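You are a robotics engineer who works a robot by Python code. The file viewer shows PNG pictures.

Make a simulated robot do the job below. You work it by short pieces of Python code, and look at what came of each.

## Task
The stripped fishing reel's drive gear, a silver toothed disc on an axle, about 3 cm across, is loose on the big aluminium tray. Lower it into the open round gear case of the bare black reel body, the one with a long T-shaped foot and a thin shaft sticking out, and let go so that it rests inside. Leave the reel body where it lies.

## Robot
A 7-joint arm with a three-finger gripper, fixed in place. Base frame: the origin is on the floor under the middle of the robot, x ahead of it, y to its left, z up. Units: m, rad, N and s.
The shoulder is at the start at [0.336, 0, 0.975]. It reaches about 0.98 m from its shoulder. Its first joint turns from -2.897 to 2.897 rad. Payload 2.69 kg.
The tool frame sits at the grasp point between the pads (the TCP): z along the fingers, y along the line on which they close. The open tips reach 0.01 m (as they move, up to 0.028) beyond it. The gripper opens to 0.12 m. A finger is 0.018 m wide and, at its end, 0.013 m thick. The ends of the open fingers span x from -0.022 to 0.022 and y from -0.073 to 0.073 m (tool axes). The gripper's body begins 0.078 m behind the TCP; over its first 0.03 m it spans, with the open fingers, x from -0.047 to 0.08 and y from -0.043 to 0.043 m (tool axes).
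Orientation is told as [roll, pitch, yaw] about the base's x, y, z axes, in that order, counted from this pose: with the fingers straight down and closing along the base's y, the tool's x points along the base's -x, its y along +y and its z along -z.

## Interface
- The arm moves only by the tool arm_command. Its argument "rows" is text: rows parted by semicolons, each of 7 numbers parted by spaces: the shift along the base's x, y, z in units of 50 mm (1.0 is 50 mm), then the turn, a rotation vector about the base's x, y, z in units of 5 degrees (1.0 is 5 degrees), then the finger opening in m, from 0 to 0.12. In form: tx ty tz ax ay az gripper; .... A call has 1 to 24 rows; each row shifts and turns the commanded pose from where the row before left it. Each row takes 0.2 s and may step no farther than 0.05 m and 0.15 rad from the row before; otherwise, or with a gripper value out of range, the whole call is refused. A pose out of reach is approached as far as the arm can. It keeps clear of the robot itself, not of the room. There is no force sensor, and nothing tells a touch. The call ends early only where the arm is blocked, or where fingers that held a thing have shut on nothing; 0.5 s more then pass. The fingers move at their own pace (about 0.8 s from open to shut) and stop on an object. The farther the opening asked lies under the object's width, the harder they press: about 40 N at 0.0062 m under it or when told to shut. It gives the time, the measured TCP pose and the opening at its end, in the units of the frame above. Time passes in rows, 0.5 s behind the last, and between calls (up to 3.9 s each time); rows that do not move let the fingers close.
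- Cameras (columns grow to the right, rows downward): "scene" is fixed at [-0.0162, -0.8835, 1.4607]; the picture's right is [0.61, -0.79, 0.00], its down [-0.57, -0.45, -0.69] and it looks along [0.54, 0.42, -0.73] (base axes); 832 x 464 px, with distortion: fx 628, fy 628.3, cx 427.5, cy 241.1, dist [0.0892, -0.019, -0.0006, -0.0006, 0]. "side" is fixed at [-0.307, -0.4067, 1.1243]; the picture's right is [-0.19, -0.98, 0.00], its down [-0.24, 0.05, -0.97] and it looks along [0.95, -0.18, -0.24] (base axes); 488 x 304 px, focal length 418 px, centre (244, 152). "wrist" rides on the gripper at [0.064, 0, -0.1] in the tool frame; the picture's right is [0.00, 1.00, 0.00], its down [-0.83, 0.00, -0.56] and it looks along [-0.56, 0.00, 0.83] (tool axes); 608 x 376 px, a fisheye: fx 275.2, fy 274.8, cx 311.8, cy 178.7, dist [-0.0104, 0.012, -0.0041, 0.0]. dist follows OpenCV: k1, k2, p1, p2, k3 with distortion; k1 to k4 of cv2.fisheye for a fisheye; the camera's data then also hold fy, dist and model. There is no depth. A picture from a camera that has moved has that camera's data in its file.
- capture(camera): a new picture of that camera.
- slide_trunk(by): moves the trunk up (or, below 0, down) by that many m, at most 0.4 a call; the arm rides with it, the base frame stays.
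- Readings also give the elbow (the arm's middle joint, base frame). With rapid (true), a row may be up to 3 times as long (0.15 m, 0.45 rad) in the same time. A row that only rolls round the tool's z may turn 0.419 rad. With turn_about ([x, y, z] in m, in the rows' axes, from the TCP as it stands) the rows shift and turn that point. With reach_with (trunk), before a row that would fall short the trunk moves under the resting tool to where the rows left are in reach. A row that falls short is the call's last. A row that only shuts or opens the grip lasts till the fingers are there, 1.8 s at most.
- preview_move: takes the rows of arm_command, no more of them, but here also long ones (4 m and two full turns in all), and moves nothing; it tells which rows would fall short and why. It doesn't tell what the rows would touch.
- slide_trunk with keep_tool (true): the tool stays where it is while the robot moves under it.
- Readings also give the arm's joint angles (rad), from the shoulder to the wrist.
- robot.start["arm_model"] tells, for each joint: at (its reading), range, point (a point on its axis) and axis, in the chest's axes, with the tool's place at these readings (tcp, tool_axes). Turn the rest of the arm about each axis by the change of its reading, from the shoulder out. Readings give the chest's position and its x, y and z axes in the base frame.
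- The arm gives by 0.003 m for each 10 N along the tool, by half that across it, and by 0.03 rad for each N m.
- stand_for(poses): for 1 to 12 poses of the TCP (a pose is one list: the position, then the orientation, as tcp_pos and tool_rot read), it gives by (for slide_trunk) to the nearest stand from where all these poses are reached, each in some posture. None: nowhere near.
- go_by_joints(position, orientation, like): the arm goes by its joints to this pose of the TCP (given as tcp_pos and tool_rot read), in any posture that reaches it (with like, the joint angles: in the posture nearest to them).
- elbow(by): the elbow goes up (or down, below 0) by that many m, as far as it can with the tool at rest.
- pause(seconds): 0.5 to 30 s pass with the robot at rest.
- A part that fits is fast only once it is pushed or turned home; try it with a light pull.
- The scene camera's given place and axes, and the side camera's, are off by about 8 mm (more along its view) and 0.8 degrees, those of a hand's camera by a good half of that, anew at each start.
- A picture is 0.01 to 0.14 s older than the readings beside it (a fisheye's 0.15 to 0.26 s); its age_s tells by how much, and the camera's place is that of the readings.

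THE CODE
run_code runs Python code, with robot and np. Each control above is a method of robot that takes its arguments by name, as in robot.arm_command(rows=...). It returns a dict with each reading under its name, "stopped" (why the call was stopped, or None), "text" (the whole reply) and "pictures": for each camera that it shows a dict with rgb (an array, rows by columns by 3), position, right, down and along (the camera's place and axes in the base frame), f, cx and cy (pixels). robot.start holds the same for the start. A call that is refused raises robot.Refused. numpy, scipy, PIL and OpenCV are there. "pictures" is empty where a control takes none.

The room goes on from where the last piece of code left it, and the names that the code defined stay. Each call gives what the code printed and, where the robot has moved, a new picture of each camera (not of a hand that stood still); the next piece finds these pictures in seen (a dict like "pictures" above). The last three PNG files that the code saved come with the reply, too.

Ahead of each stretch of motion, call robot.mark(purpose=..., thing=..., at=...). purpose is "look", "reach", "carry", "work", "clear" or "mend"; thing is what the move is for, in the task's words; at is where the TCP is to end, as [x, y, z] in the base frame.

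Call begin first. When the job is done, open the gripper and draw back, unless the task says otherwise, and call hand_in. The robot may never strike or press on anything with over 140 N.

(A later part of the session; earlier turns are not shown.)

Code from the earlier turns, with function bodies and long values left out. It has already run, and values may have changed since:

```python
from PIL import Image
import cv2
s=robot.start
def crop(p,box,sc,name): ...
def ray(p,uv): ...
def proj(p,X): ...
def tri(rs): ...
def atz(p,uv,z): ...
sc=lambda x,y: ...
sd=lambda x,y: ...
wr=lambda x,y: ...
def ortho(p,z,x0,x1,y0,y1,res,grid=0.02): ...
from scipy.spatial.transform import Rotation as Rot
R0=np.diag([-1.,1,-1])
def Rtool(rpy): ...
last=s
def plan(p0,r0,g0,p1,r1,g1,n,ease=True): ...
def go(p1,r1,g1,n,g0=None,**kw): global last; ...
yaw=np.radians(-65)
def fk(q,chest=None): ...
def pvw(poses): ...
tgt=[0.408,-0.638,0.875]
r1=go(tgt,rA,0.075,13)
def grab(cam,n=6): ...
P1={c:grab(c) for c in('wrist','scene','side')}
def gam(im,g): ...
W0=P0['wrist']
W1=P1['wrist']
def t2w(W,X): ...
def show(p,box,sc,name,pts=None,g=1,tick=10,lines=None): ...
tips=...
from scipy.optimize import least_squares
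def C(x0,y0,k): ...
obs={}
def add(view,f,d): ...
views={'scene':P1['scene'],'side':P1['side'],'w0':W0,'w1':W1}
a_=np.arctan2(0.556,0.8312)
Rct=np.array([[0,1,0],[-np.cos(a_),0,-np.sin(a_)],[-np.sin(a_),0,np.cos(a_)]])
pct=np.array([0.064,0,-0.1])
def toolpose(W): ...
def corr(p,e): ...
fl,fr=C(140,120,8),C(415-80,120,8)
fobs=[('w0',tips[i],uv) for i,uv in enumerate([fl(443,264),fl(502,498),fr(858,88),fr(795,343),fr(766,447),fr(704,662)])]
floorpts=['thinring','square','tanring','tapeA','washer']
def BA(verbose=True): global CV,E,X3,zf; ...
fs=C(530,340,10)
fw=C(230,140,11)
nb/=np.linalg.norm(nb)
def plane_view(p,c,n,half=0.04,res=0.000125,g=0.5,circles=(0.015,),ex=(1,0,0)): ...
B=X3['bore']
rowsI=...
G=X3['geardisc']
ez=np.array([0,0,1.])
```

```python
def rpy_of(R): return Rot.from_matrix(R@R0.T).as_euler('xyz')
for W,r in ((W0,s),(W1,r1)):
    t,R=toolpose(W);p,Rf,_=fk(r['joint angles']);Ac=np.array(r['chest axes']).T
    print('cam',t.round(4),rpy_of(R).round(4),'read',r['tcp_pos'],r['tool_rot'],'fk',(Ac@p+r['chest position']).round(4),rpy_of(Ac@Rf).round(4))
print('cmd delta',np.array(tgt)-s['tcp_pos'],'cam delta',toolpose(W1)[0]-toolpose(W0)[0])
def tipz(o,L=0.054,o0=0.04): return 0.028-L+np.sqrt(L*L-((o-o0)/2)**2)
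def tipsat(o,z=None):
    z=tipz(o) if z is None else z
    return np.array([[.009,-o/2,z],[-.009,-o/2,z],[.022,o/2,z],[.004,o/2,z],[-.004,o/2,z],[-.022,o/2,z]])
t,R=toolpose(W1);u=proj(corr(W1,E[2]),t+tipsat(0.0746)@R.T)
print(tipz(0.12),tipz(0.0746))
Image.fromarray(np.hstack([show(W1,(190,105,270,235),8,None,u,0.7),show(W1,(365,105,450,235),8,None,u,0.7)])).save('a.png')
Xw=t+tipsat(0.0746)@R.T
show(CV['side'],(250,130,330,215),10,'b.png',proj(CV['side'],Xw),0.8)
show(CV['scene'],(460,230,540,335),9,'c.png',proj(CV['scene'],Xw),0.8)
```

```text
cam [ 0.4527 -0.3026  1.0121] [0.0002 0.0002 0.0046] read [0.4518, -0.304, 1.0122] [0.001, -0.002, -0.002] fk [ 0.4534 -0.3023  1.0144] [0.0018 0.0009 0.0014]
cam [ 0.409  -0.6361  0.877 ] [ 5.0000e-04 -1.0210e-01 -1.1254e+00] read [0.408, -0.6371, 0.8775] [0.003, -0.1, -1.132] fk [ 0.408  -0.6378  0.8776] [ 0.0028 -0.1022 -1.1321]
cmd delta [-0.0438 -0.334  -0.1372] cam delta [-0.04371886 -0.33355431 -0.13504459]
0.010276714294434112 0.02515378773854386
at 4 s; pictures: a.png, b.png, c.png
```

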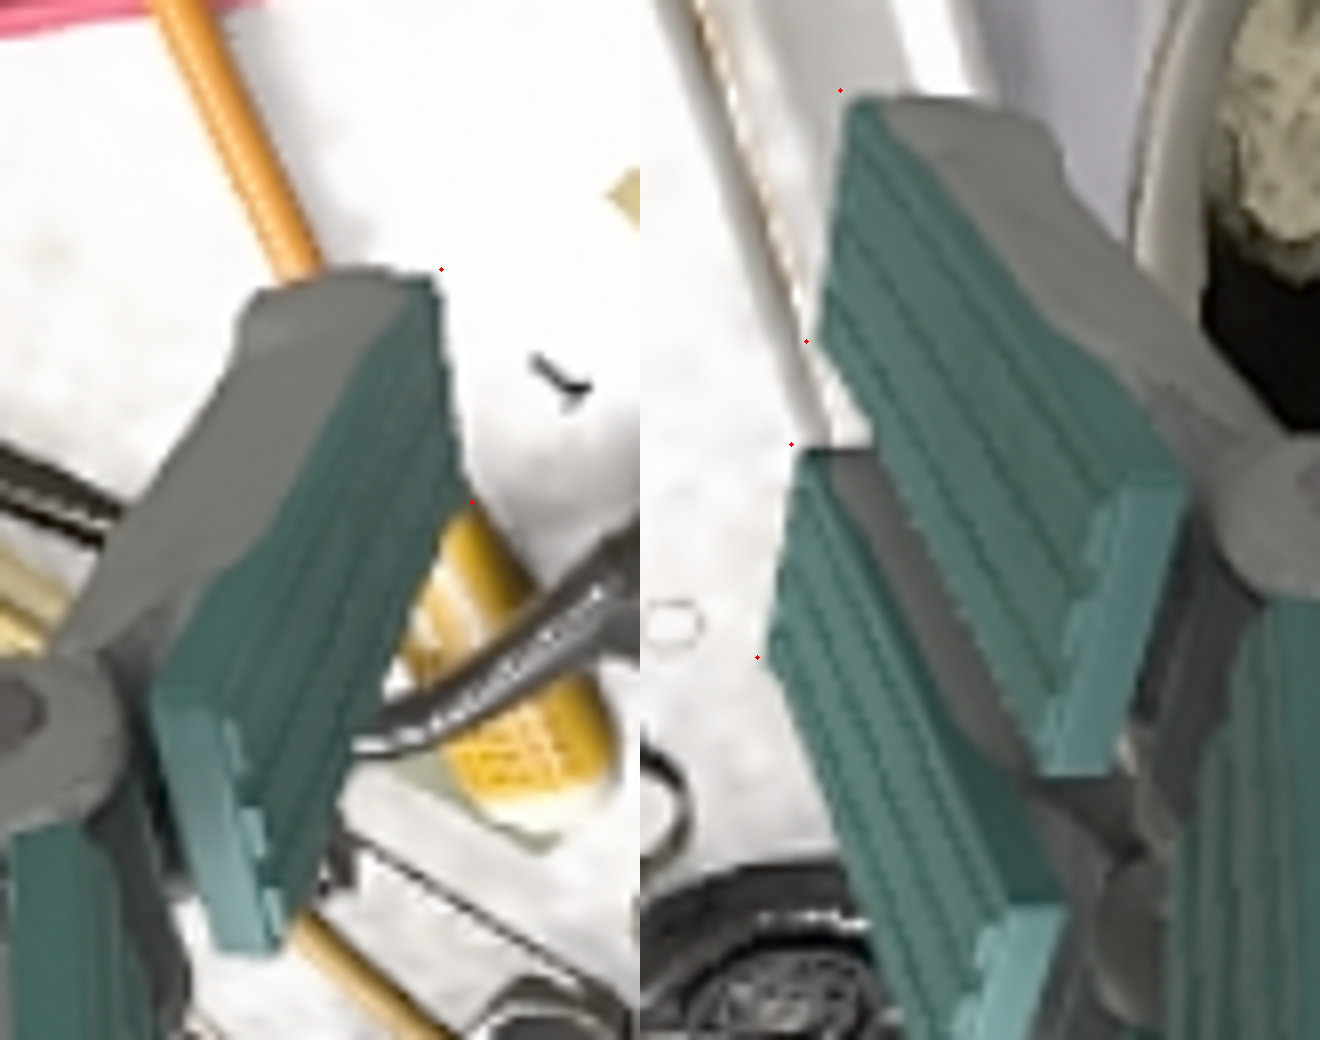

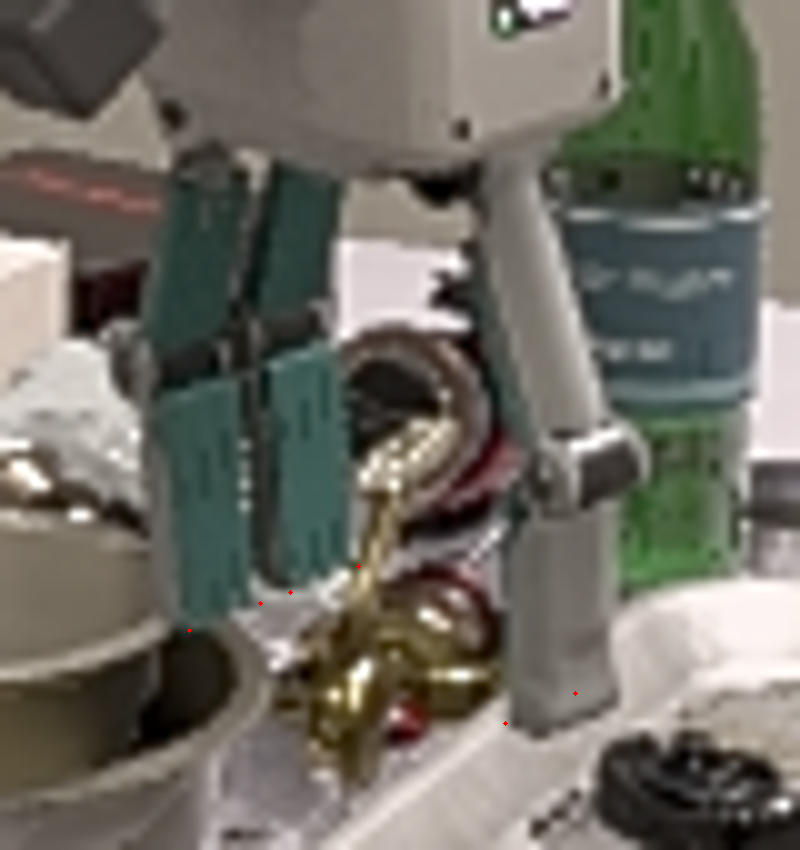

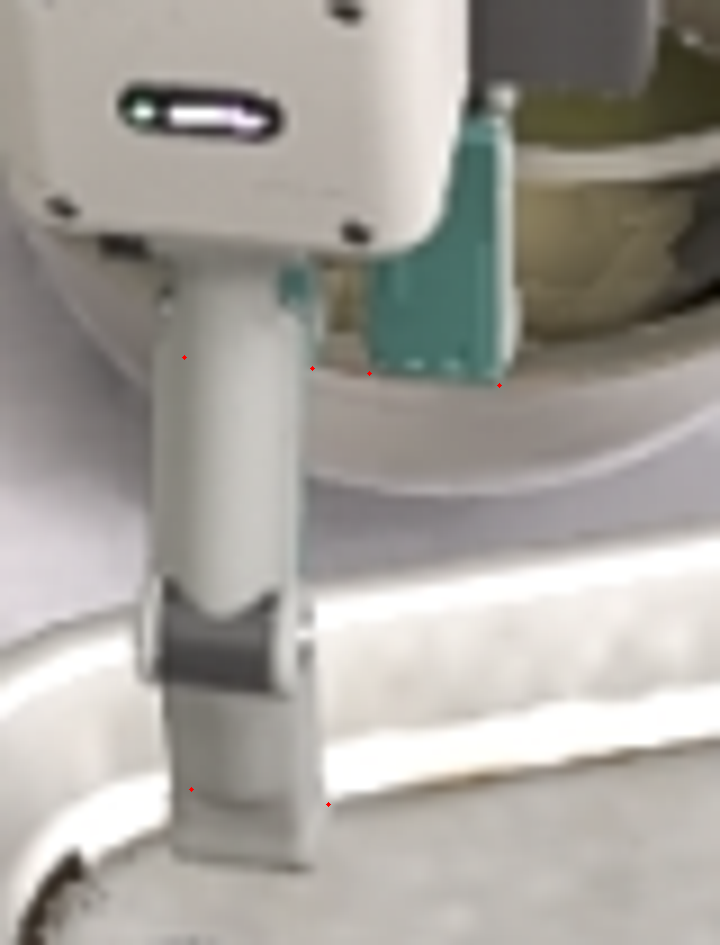

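```python
cur=W1
def gorel(p1,R1,g1,n,g0=None,**kw):
    global last
    t,R=toolpose(cur)
    rows=plan(t,rpy_of(R),last['opening'] if g0 is None else g0,p1,rpy_of(R1),g1,n)
    print('delta',(np.array(p1)-t).round(4))
    last=robot.arm_command(rows=rows,**kw)
    print(last['text'],last['stopped'])
    return last
Rg=Rtool([0,-np.radians(8),yaw])
pg=np.array([0.3961,-0.6364,0.7661])-Rg@np.array([0.0065,0,0.0227])
print(pg)
robot.mark(purpose="reach",thing="the drive gear",at=[float(v) for v in pg])
r2=gorel(pg+[0,0,0.025],Rg,0.030,6)
P2={c:grab(c) for c in('wrist','scene','side')}
cur=W2=P2['wrist'];t,R=toolpose(W2);print(t,rpy_of(R))
u=proj(corr(W2,E[2]),np.vstack([t+tipsat(r2['opening'])@R.T,X3['geartop'],X3['geardisc'],X3['bore'],X3['T'],X3['grease']]))
show(W2,(255,85,375,250),7,'a.png',u,0.8)
```

```text
[ 0.39748514 -0.63937044  0.78948371]
delta [-0.0115 -0.0032 -0.0626]
time_s: 5.3
tcp_pos: [0.3979, -0.6402, 0.8148]
tool_rot: [-0.006, -0.142, -1.137]
opening: 0.0299
joint angles: [1.23, 0.834, -0.436, 1.408, 0.487, 0.867, -0.677]
elbow: [0.425, -0.302, 1.212]
joints allow a turn about the tool's z of: [4.014, -3.316]
trunk travel left (down, up): [-0.271, 0.315]
chest position: [0.3378, -0.0018, 0.9728]
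chest axes: [[1.0, 0.0, -0.0009], [0.0, 1.0, 0.001], [0.0009, -0.001, 1.0]] None
[ 0.39693597 -0.63968386  0.81403369] [-0.00782685 -0.14147633 -1.13282665]
at 5 s; pictures: scene, wrist, side, a.png
```

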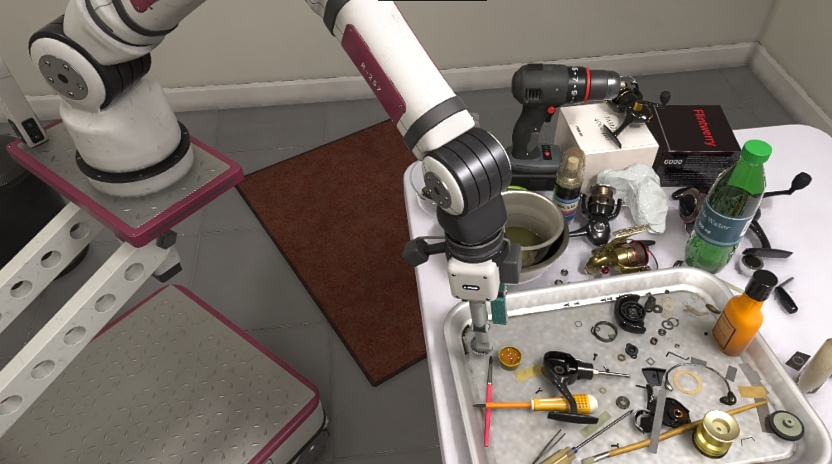

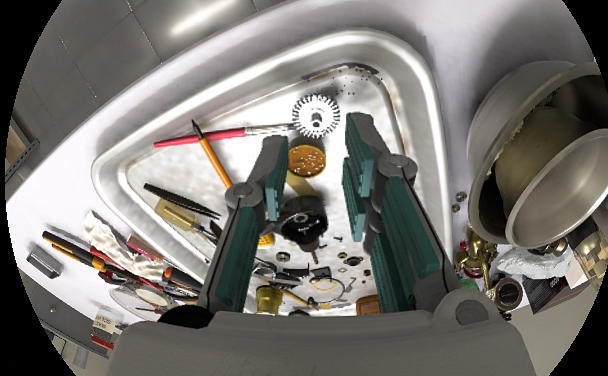

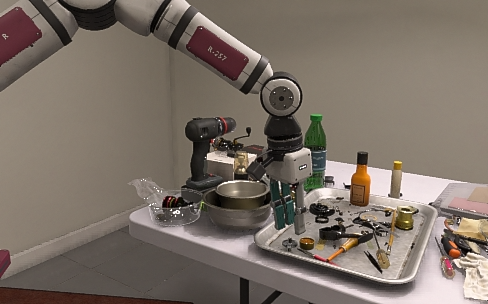

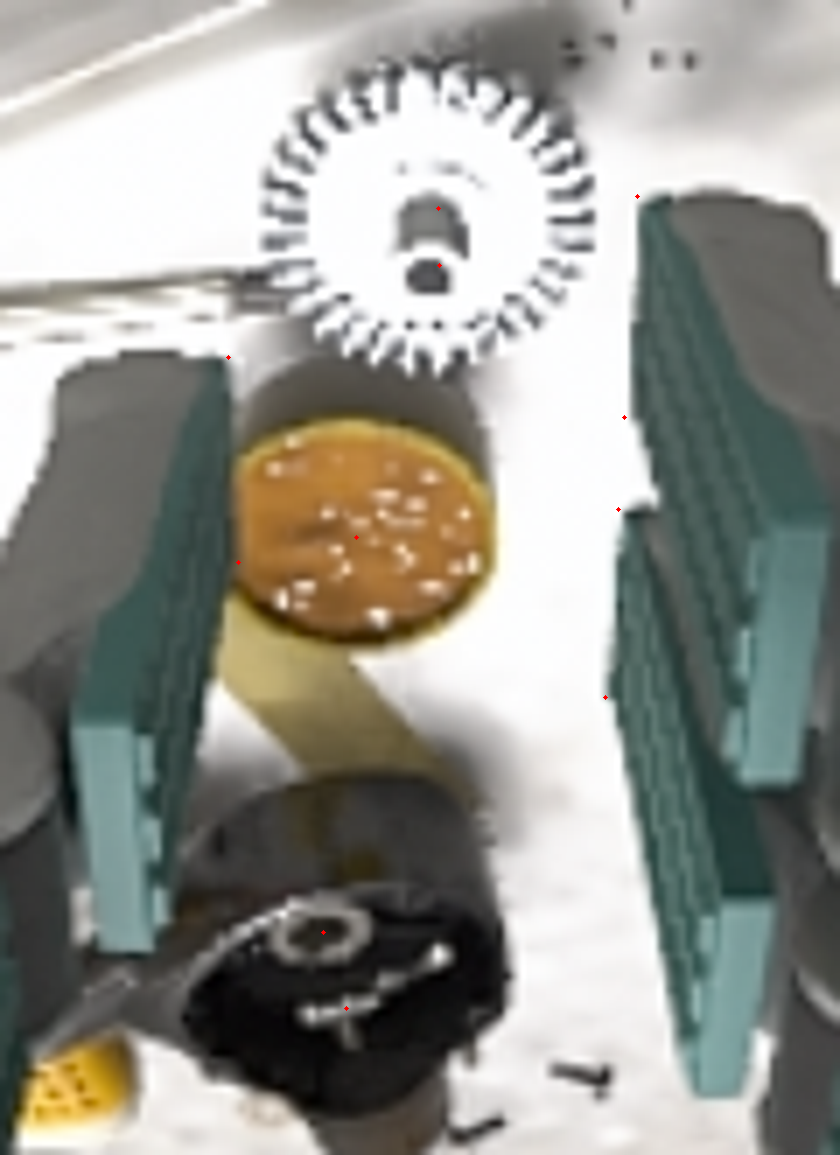

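```python
Wc=corr(W2,E[2])
show(W2,(140,100,290,200),9,'a.png',None,0.9)
show(W2,(250,200,380,320),9,'b.png',None,0.7)
show(W2,(285,75,365,150),13,'c.png',None,1.3)
print({k:proj(Wc,X3[k])[0].round(1).tolist() for k in X3})
```

```text
{'screwtip': [191.4, 118.6], 'pinkend': [153.1, 143.8], 'pinkfer': [245.1, 131.0], 'orangeend': [200.7, 136.7], 'thinring': [391.1, 221.0], 'square': [342.9, 269.8], 'tanring': [324.6, 285.4], 'dot': [379.5, 292.3], 'wheel': [299.5, 319.0], 'spool': [266.8, 317.3], 'rotor': [402.0, 268.0], 'nut2': [367.9, 273.0], 'smallnut': [364.3, 282.2], 'tapeA': [271.5, 165.4], 'bushing': [354.3, 262.3], 'bore': [300.7, 217.7], 'washer': [293.5, 242.8], 'lbear': [282.9, 257.8], 'shafttip': [317.1, 262.6], 'screw1': [264.9, 191.6], 'screw2': [339.0, 238.5], 'nut': [342.6, 255.9], 'T': [303.9, 228.5], 'geartop': [317.2, 122.3], 'geardisc': [317.1, 114.2], 'grease': [305.3, 161.2]}
at 5 s; pictures: a.png, b.png, c.png
```

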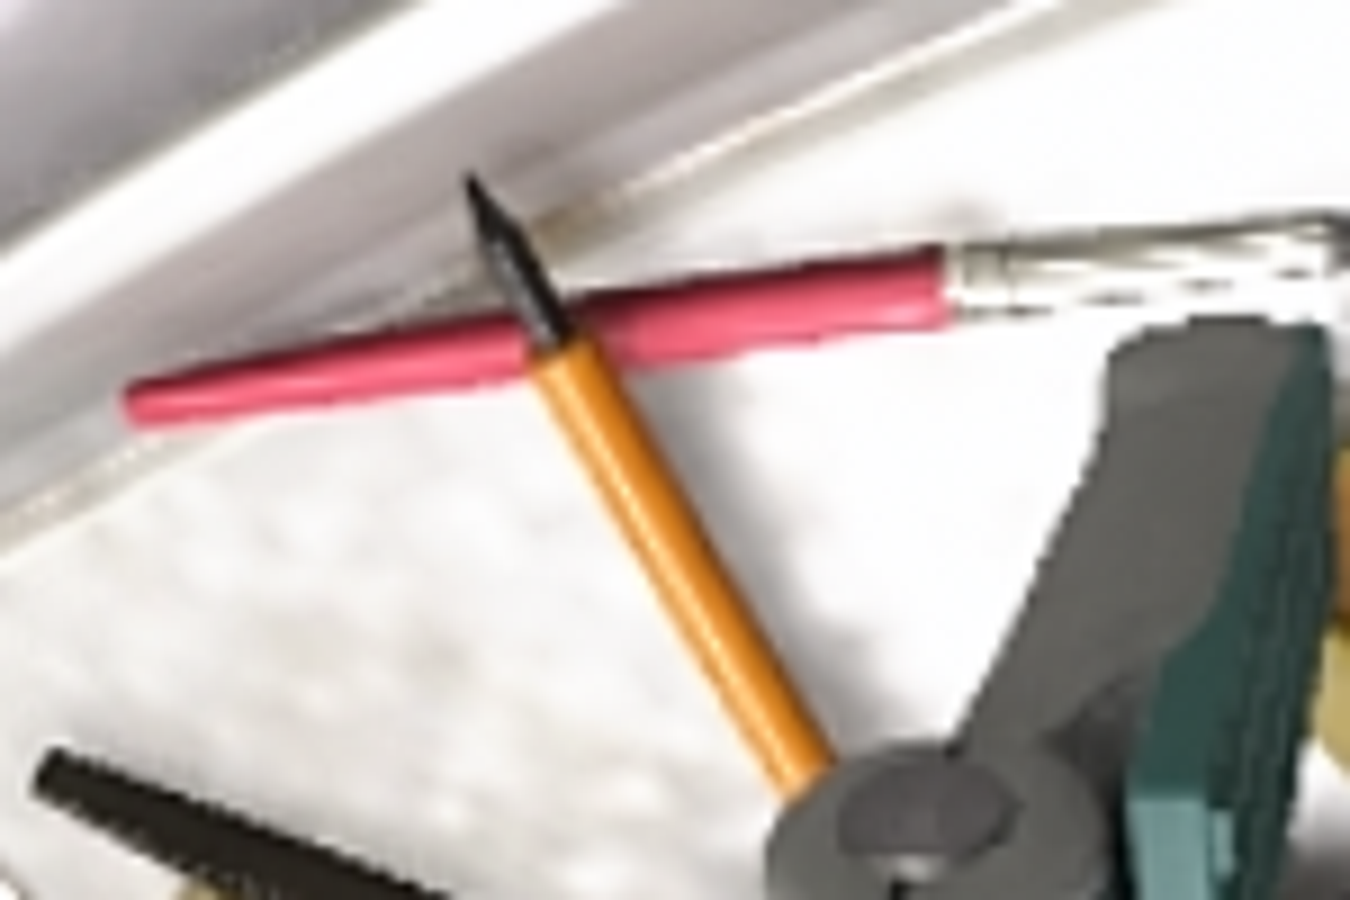

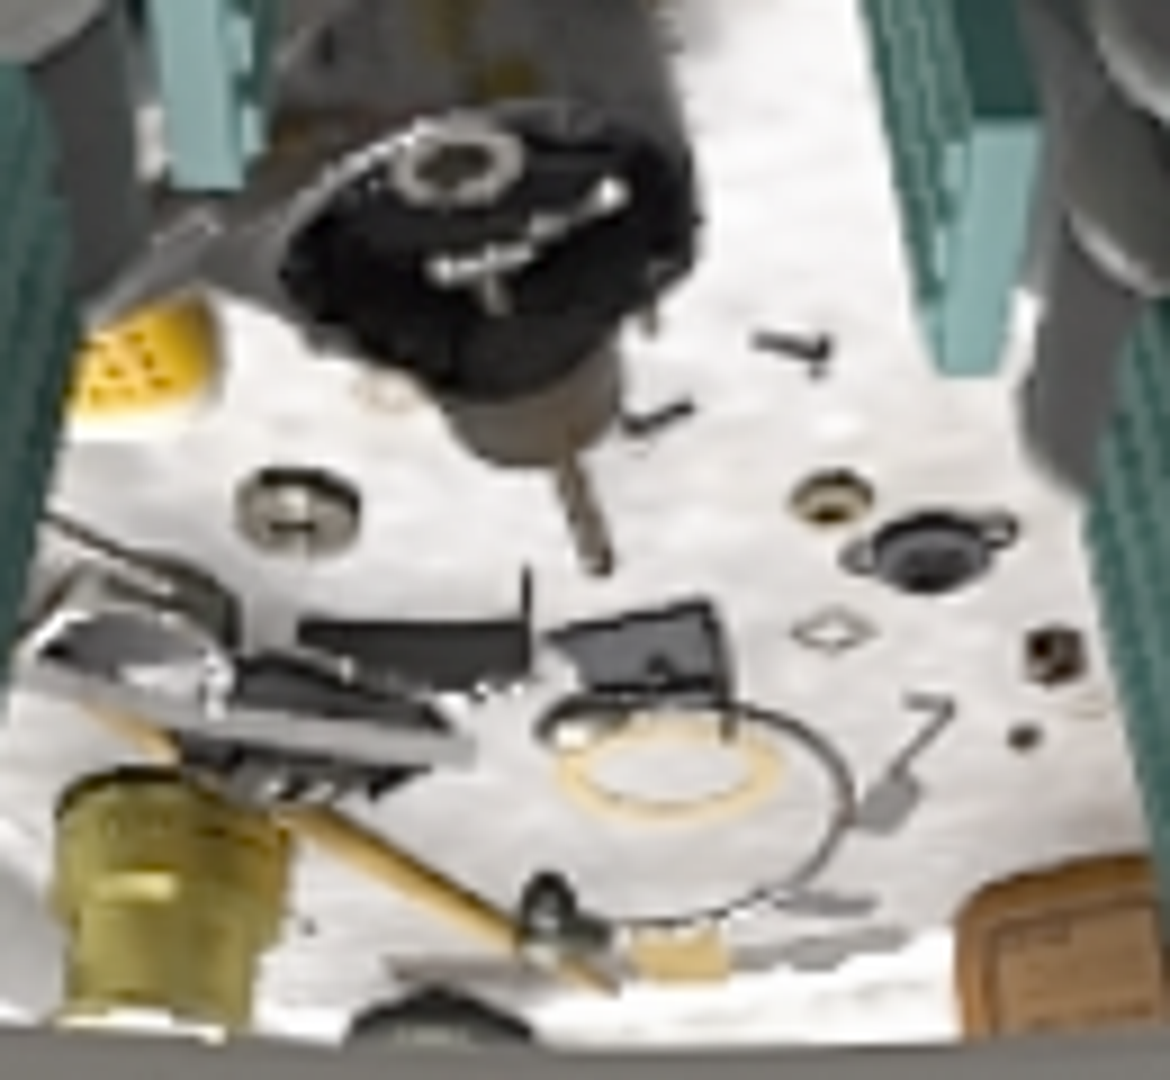

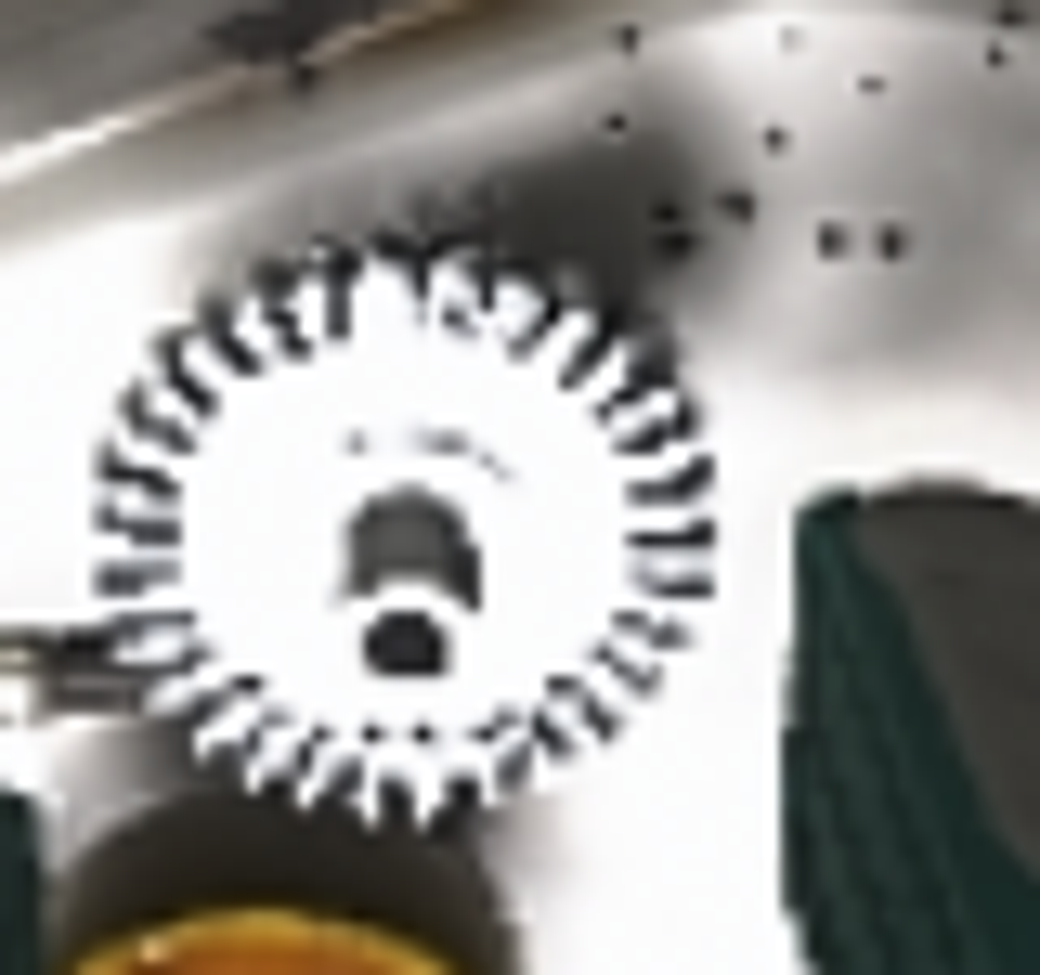

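```python
views['w2']=W2
add('w2',C(140,100,9),dict(screwtip=(468,175),pinkend=(122,404),pinkfer=(945,285),orangeend=(560,350)))
add('w2',C(250,200,9),dict(bore=(458,162),T=(480,263),shafttip=(600,572),lbear=(298,520),screw2=(800,349),nut=(832,503),bushing=(932,563),square=(832,631),nut2=(1056,658),smallnut=(1023,738),tanring=(668,770),washer=(388,391)))
add('w2',C(285,75,13),dict(geartop=(406,643),geardisc=(406,545),d1=(832,240),d2=(890,243),d3=(737,205),d4=(616,123),d5=(628,38)))
add('w1',C(255,40,10),dict(d1=(711,259),d2=(745,261),d3=(657,238),d4=(584,185),d5=(585,134)))
floorpts+=['d1','d2','d3','d4']
f7=C(255,85,7);T2=tipsat(0.0299)
fobs+= [('w2',T2[0],f7(229,355)),('w2',T2[2],f7(641,197)),('w2',T2[3],f7(632,417)),('w2',T2[4],f7(622,511)),('w2',T2[5],f7(610,697))]
BA()
t,R=toolpose(W2)
# gear as seen from this view in tool frame
Wc=corr(W2,E[2])
def intool(v,X):
    # point of the fit -> tool frame, through that view's own camera
    c=CV[v];Rc=np.array([c['right'],c['down'],c['along']]);xc=Rc@(X-c['position'])
    w=corr(views[v],E[2]);Xw=w['position']+np.array([w['right'],w['down'],w['along']]).T@xc
    t,R=toolpose(views[v]);return R.T@(Xw-t),Xw
print(intool('w2',X3['geartop']),intool('w2',X3['geardisc']))
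def circ(c,n,r,k=48):
    n=np.array(n,float);a=np.cross(n,[1,0,0]);a/=np.linalg.norm(a);b=np.cross(n,a);th=np.linspace(0,2*np.pi,k)
    return c+r*(np.cos(th)[:,None]*a+np.sin(th)[:,None]*b)
G=X3['geardisc'];GT=X3['geartop']
L=[(proj(CV['w2'],circ(G,ez,0.015)),(255,0,0)),(proj(CV['w2'],circ(GT,ez,0.0035)),(255,0,0)),(proj(CV['w2'],circ(GT-0.009*ez,ez,0.0035)),(0,200,0)),(proj(CV['w2'],circ(G,ez,0.011)),(0,0,255))]
show(W2,(285,75,365,150),13,'c.png',None,1.3,lines=L)
```

```text
cost 52.07697686262567
[[-0.0014 -0.0025  0.0083 -0.0032 -0.0122  0.0061]
 [ 0.0041 -0.0001 -0.0082 -0.0054  0.0018 -0.0068]
 [-0.0014 -0.0032 -0.0058 -0.0038 -0.0048 -0.0031]]
[[0.0037 0.0032 0.0039 0.0037 0.0046 0.0027]
 [0.003  0.0033 0.005  0.0038 0.0036 0.0042]
 [0.0004 0.0004 0.0004 0.0026 0.0024 0.0017]]
floor 0.7415 0.0013
[[-0.     -0.     -0.0002  0.0006 -0.0012  0.0001]
 [-0.0001  0.0002  0.0009 -0.0005  0.0001  0.0005]
 [ 0.0002 -0.0003 -0.0006 -0.0003  0.0007 -0.    ]]
screwtip [ 0.3204 -0.6775  0.7512] [0.0005 0.0008 0.0012]
pinkend [ 0.2898 -0.7182  0.7452] [0.0007 0.001  0.0012]
pinkfer [ 0.3589 -0.6752  0.747 ] [0.0005 0.0009 0.0012]
orangeend [ 0.3304 -0.6901  0.7514] [0.0006 0.0009 0.0012]
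thinring [ 0.5143 -0.7176  0.7413] [0.001  0.0011 0.0013]
square [ 0.5186 -0.8196  0.7416] [0.001  0.0015 0.0013]
tanring [ 0.5187 -0.8685  0.7414] [0.0011 0.0017 0.0014]
dot [ 0.6037 -0.8589  0.7423] [0.0015 0.0018 0.0016]
wheel [ 0.529  -0.9791  0.7557] [0.0014 0.0022 0.0017]
spool [ 0.4575 -0.9198  0.7837] [0.001  0.0019 0.0013]
rotor [ 0.5676 -0.7689  0.756 ] [0.0013 0.0014 0.0015]
nut2 [ 0.5488 -0.8099  0.7446] [0.0012 0.0015 0.0014]
smallnut [ 0.5616 -0.8367  0.7426] [0.0013 0.0016 0.0015]
tapeA [ 0.3873 -0.7013  0.7417] [0.0006 0.001  0.0013]
bushing [ 0.5183 -0.7933  0.745 ] [0.001  0.0014 0.0014]
bore [ 0.4279 -0.7359  0.753 ] [0.0006 0.0011 0.0012]
washer [ 0.4425 -0.7911  0.7414] [0.0008 0.0013 0.0013]
lbear [ 0.4412 -0.8183  0.7453] [0.0008 0.0014 0.0013]
shafttip [ 0.4787 -0.8091  0.7469] [0.0009 0.0014 0.0013]
screw1 [ 0.3914 -0.729   0.7436] [0.0006 0.001  0.0013]
screw2 [ 0.4801 -0.7606  0.7434] [0.0008 0.0012 0.0013]
nut [ 0.5002 -0.7882  0.7434] [0.0009 0.0014 0.0013]
T [ 0.4346 -0.745   0.7567] [0.0007 0.0011 0.0012]
geartop [ 0.3961 -0.6378  0.7678] [0.0005 0.0007 0.0012]
geardisc [ 0.3962 -0.6379  0.7581] [0.0005 0.0007 0.0012]
grease [ 0.4054 -0.676   0.7555] [0.0006 0.0009 0.0012]
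d1 [ 0.4117 -0.6211  0.7415] [0.0005 0.0007 0.0014]
d2 [ 0.4144 -0.62    0.7415] [0.0005 0.0006 0.0014]
d3 [ 0.4066 -0.6215  0.7415] [0.0005 0.0007 0.0014]
d4 [ 0.3991 -0.6201  0.7416] [0.0005 0.0007 0.0014]
d5 [ 0.3969 -0.615   0.7444] [0.0007 0.001  0.0029]
{('pinkfer', 'scene'): [-0.5, 0.6], ('tapeA', 'scene'): [0.7, -0.2], ('pinkfer', 'side'): [0.3, -0.7], ('screwtip', 'w0'): [0.5, -0.6], ('orangeend', 'w0'): [-0.6, 0.4], ('orangeend', 'w2'): [-0.5, -0.5], ('f1', 'w0'): [0.3, 0.7], ('f8', 'w2'): [-0.9, 0.1]}
(array([8.04257205e-03, 4.81559174e-05, 4.58273391e-02]), array([ 0.39602086, -0.63845682,  0.76752846])) (array([9.28388117e-03, 9.39402154e-05, 5.55093949e-02]), array([ 0.39605203, -0.63859301,  0.75776746]))
at 5 s; pictures: c.png
```

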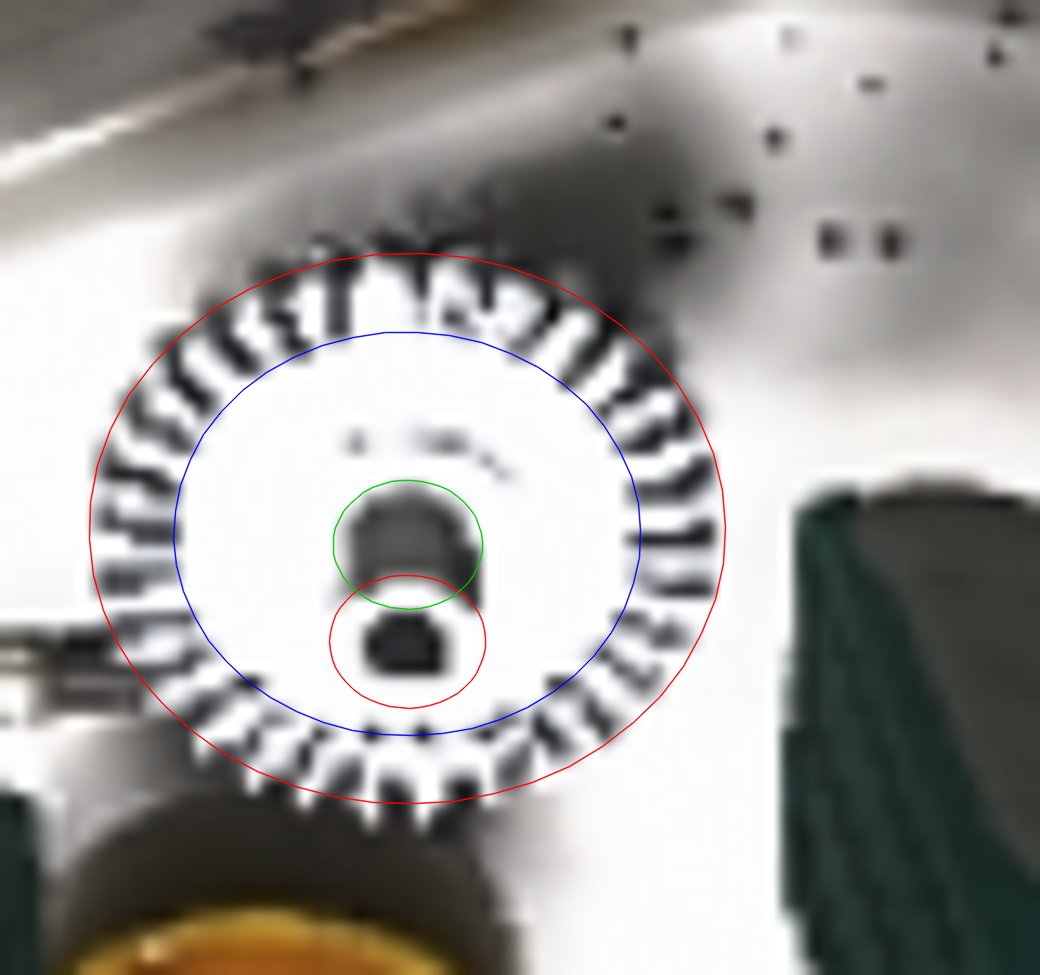

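```python
pg=np.array([0.3960,-0.6384,0.7620])-Rg@np.array([0.0068,0,tipz(0.015)])
robot.mark(purpose="reach",thing="the drive gear",at=[float(v) for v in pg])
r3=gorel(pg,Rg,0.015,5)
P3={c:grab(c) for c in('wrist','scene','side')}
cur=W3=P3['wrist'];t,R=toolpose(W3);print(pg,t,rpy_of(R))
Wc=corr(W3,E[2])
u=proj(Wc,np.vstack([t+tipsat(r3['opening'])@R.T,X3['geartop'],X3['geardisc'],X3['bore'],X3['T'],X3['d1'],X3['d2']]))
L=[(proj(Wc,circ(G,ez,0.015)),(255,0,0)),(proj(Wc,circ(GT,ez,0.0033)),(255,0,0))]
show(W3,(270,95,365,195),11,'a.png',u,1,lines=L)
Sd=corr(P3['side'],E[1])
show(Sd,(270,215,320,260),22,'b.png',proj(Sd,t+tipsat(r3['opening'])@R.T),0.8)
```

```text
delta [ 0.0003 -0.0015 -0.0248]
time_s: 6.9
tcp_pos: [0.3973, -0.6416, 0.7897]
tool_rot: [0.004, -0.14, -1.136]
opening: 0.0136
joint angles: [1.246, 0.871, -0.414, 1.407, 0.504, 0.834, -0.693]
elbow: [0.4244, -0.3113, 1.201]
joints allow a turn about the tool's z of: [4.014, -3.316]
trunk travel left (down, up): [-0.271, 0.315]
chest position: [0.3378, -0.0017, 0.9728]
chest axes: [[1.0, 0.0, -0.0009], [0.0, 1.0, 0.001], [0.0009, -0.001, 1.0]] None
[ 0.39728522 -0.64115617  0.78922148] [ 0.39753502 -0.64086839  0.78970109] [ 0.00160163 -0.13861344 -1.13355574]
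at 7 s; pictures: scene, wrist, side, a.png, b.png
```

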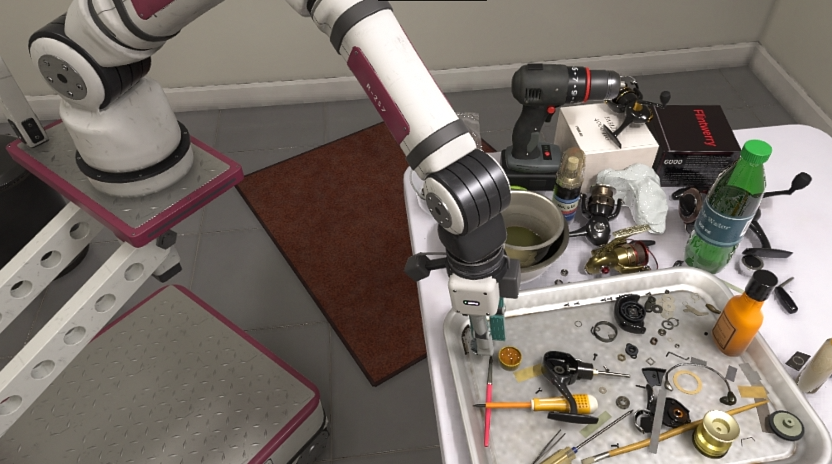

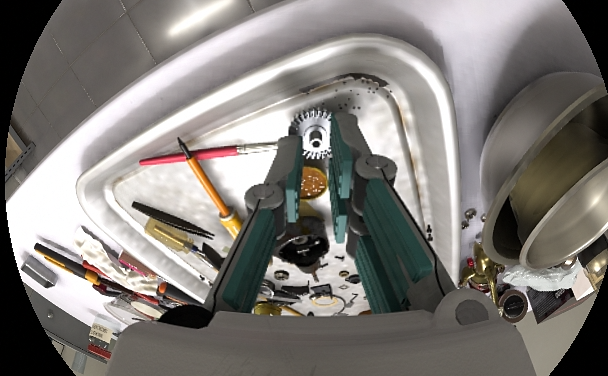

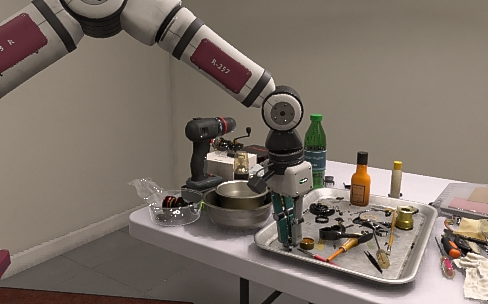

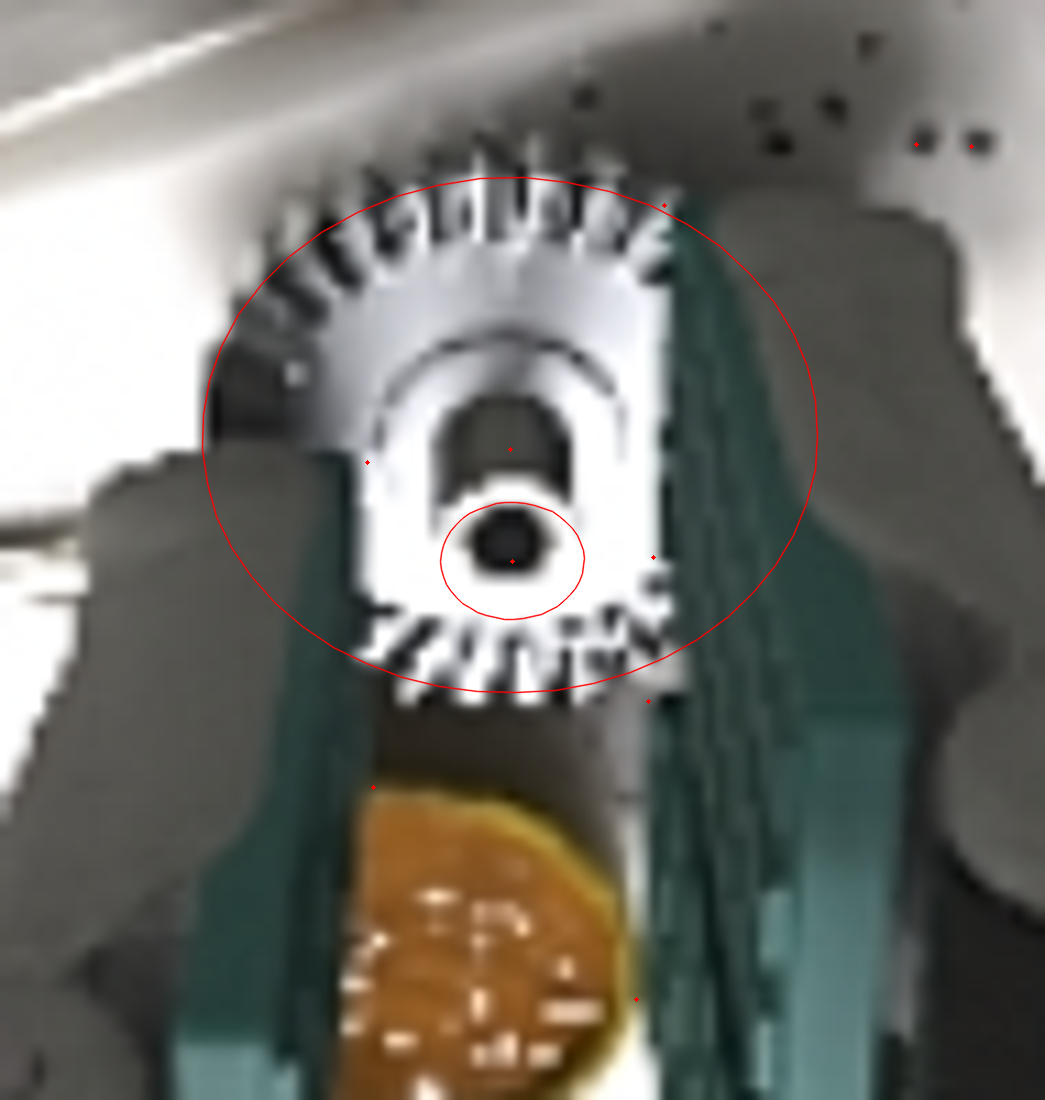

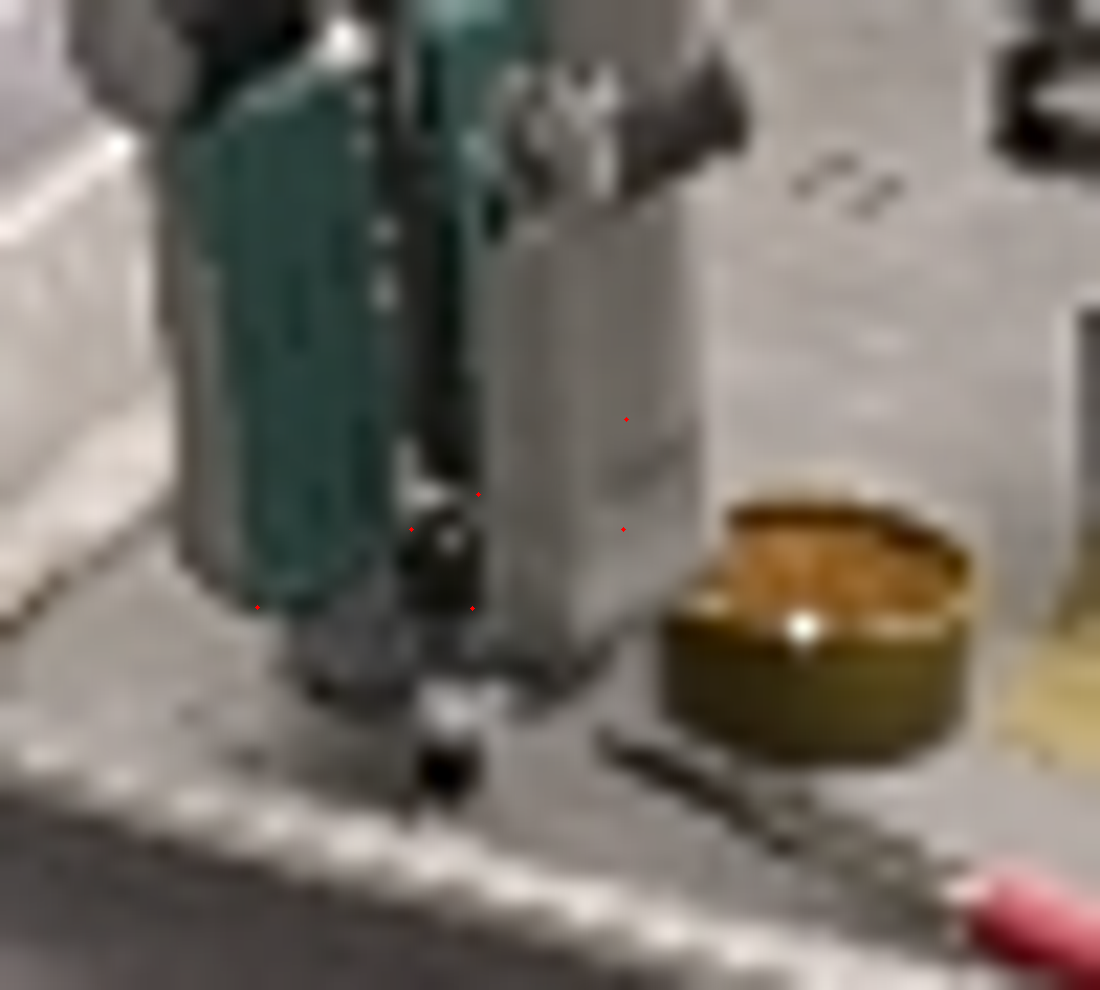

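```python
show(W3,(130,120,280,220),8,'a.png',None,0.9)
show(W3,(255,215,375,320),9,'b.png',None,0.6)
Image.fromarray(np.hstack([show(p['side'],(276,230,306,258),18,None,None,0.8) for p in (P1,P2,P3)])).save('c.png')
```

```text
at 7 s; pictures: a.png, b.png, c.png
```

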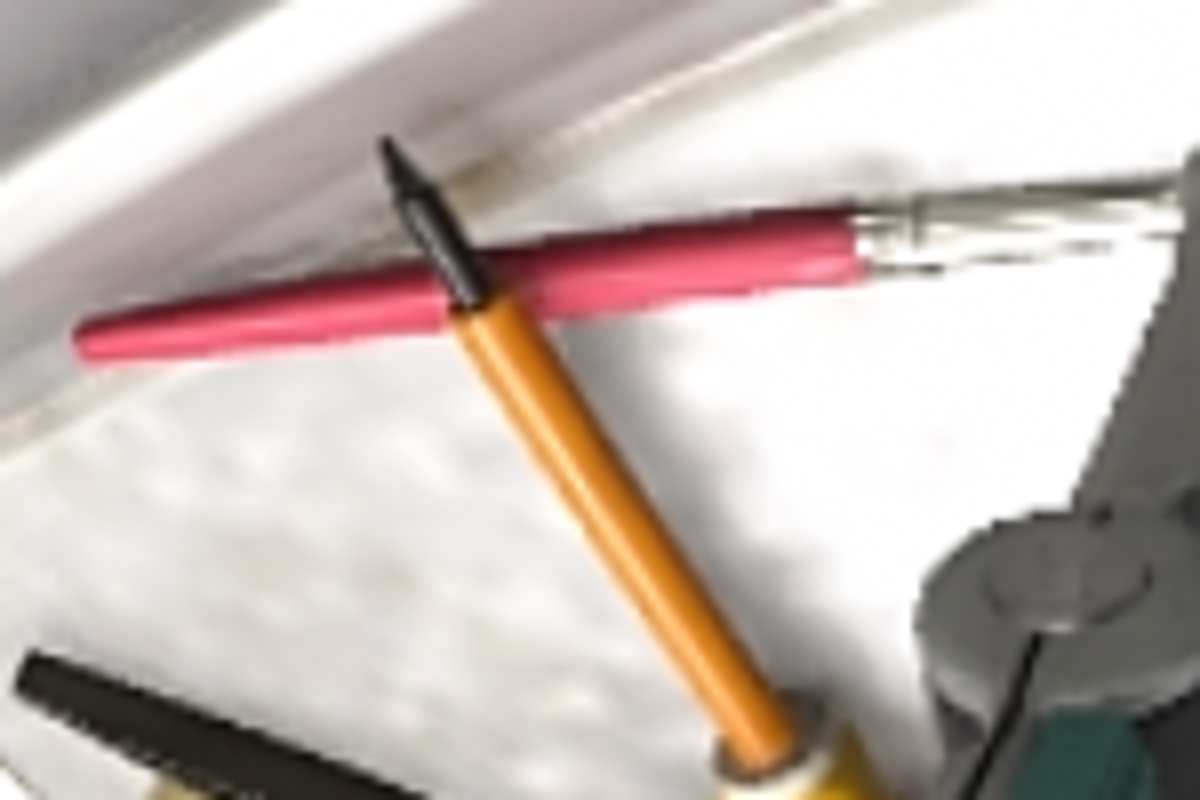

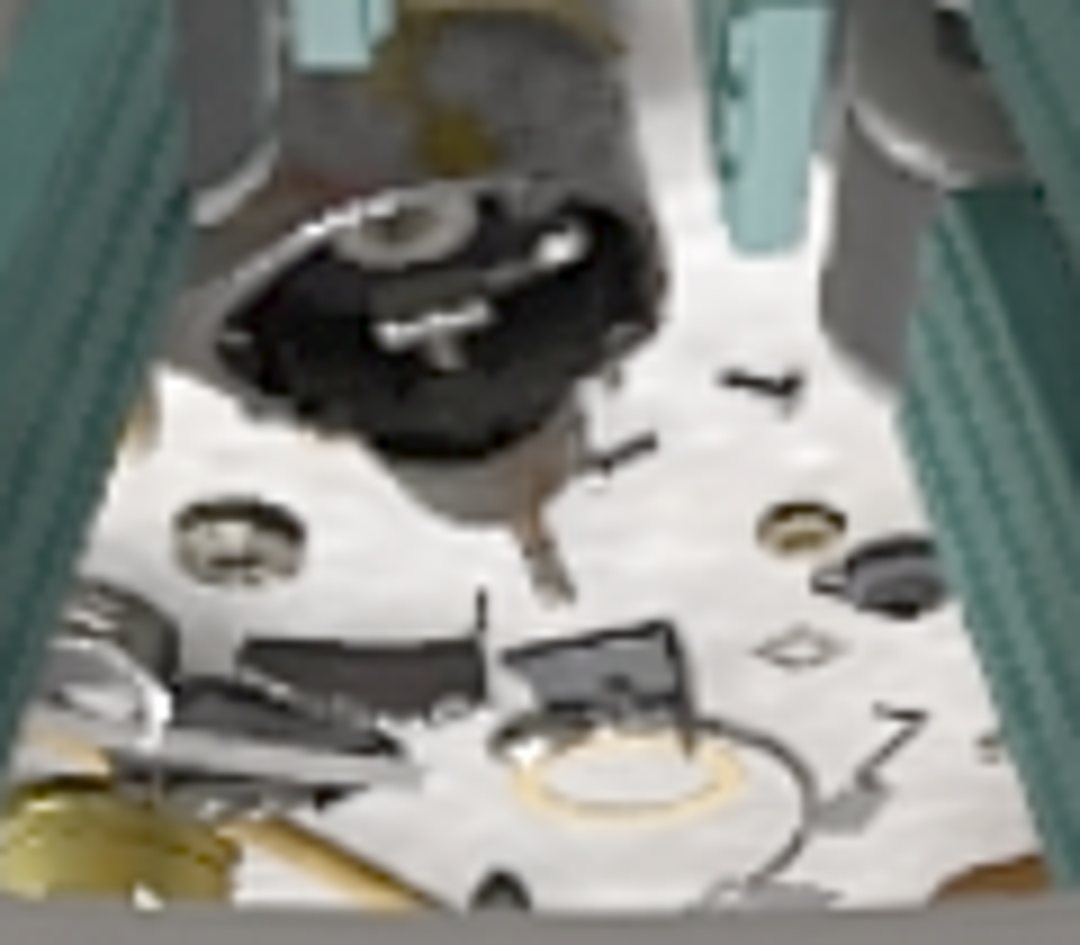

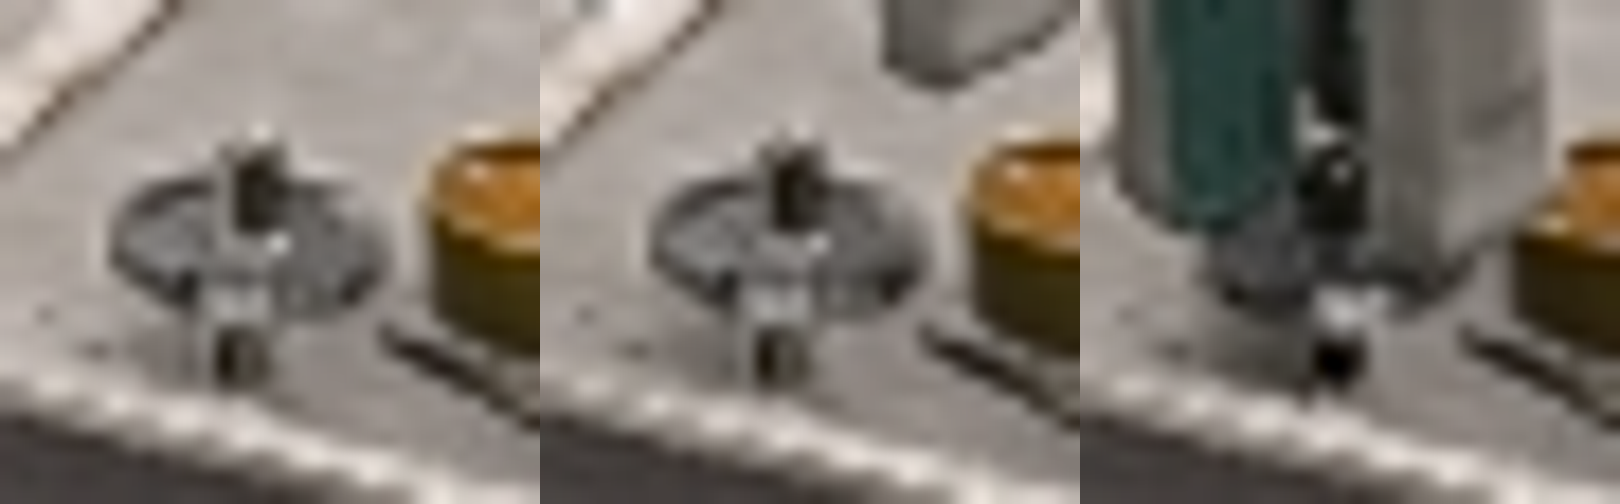

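```python
views['w3']=W3
add('w3',C(130,120,8),dict(screwtip=(383,139),pinkend=(74,344),pinkfer=(857,244),orangeend=(480,308)))
add('w3',C(255,215,9),dict(bore=(405,226),T=(433,327),shafttip=(558,598),lbear=(240,553),screw2=(765,385),nut=(802,535),square=(799,648),smallnut=(991,746),tanring=(629,778)))
add('w3',C(270,95,11),dict(d1=(923,141),d2=(979,142),d3=(833,106),d4=(713,27)))
BA(False)
for k in('geartop','geardisc','bore','T','shafttip'):print(k,X3[k].round(4),[v.round(4) for v in intool('w3',X3[k])])
G=X3['geardisc'];GT=X3['geartop']
def gearlines(cam,top,ax,side=False):
    L=[(circ(top,ax,0.0033),(255,0,0)),(circ(top,ax,0.0018),(255,0,0)),(circ(top-0.0088*ax,ax,0.0033),(0,200,0)),(circ(top-0.0090*ax,ax,0.006),(0,200,0)),(circ(top-0.0095*ax,ax,0.011),(0,0,255)),(circ(top-0.009*ax,ax,0.0148),(255,0,0)),(circ(top-0.0125*ax,ax,0.0148),(255,150,0)),(circ(top-0.0263*ax,ax,0.0033),(255,0,255)),(np.array([top,top-0.0263*ax]),(255,0,255))]
    if side: L=[L[0]]+L[5:]
    return [(proj(cam,X),c) for X,c in L]
t,R=toolpose(W3)
ax8=-R[:,2]
ims=[show(W2,(285,80,350,150),9,None,None,1.2,lines=gearlines(CV['w2'],GT,ez)),show(W3,(283,100,348,170),9,None,None,1.2,lines=gearlines(CV['w3'],GT,ez)),show(W3,(283,100,348,170),9,None,None,1.2,lines=gearlines(CV['w3'],G+0.0097*ax8,ax8))]
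Image.fromarray(np.hstack(ims)).save('a.png')
ims=[show(P1['side'],(276,230,306,258),18,None,None,0.8,lines=gearlines(CV['side'],GT,ez,1)),show(P3['side'],(276,230,306,258),18,None,None,0.6,lines=gearlines(CV['side'],GT,ez,1)),show(P3['side'],(276,230,306,258),18,None,None,0.6,lines=gearlines(CV['side'],G+0.0097*ax8,ax8,1))]
Image.fromarray(np.hstack(ims)).save('b.png')
ims=[show(P1['scene'],(462,325,502,365),14,None,None,0.8,lines=gearlines(CV['scene'],GT,ez,1)),show(P3['scene'],(462,325,502,365),14,None,None,0.6,lines=gearlines(CV['scene'],GT,ez,1)),show(P3['scene'],(462,325,502,365),14,None,None,0.6)]
Image.fromarray(np.hstack(ims)).save('c.png')
```

```text
cost 58.535393585152036
[[-0.0015 -0.0028  0.008  -0.0036 -0.0119  0.0061]
 [ 0.0041  0.0001 -0.0084 -0.0054  0.0017 -0.0066]
 [-0.0015 -0.0032 -0.0058 -0.0039 -0.0042 -0.003 ]]
[[0.0037 0.0032 0.0038 0.0037 0.0046 0.0026]
 [0.003  0.0033 0.0049 0.0037 0.0036 0.0041]
 [0.0004 0.0004 0.0004 0.0024 0.0023 0.0017]]
floor 0.741 0.0011
[[-0.      0.     -0.0002  0.0004 -0.0012 -0.    ]
 [-0.      0.0002  0.0012 -0.0002  0.0003  0.0006]
 [ 0.0004 -0.0003 -0.0004  0.0001  0.0009  0.    ]
 [-0.0002  0.0001 -0.0002 -0.0006 -0.0003  0.    ]]
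{('pinkfer', 'scene'): [-0.5, 0.7], ('tapeA', 'scene'): [0.7, -0.1], ('pinkfer', 'side'): [0.3, -0.6], ('screwtip', 'w0'): [0.6, -0.7], ('orangeend', 'w0'): [-0.7, 0.6], ('f1', 'w0'): [0.3, 0.7], ('f8', 'w2'): [-0.9, 0.0]}
geartop [ 0.3963 -0.6379  0.7674] [array([0.0063, 0.0004, 0.0218]), array([ 0.3965, -0.6377,  0.7672])]
geardisc [ 0.3964 -0.638   0.7577] [array([0.0076, 0.0003, 0.0315]), array([ 0.3966, -0.6379,  0.7574])]
bore [ 0.4282 -0.736   0.7527] [array([-0.0931, -0.0123,  0.0506]), array([ 0.4285, -0.7359,  0.7524])]
T [ 0.435  -0.7451  0.7564] [array([-0.1045, -0.01  ,  0.0484]), array([ 0.4352, -0.7449,  0.7562])]
shafttip [ 0.479  -0.8093  0.7464] [array([-0.1793,  0.0027,  0.0691]), array([ 0.4793, -0.8092,  0.7461])]
at 7 s; pictures: a.png, b.png, c.png
```

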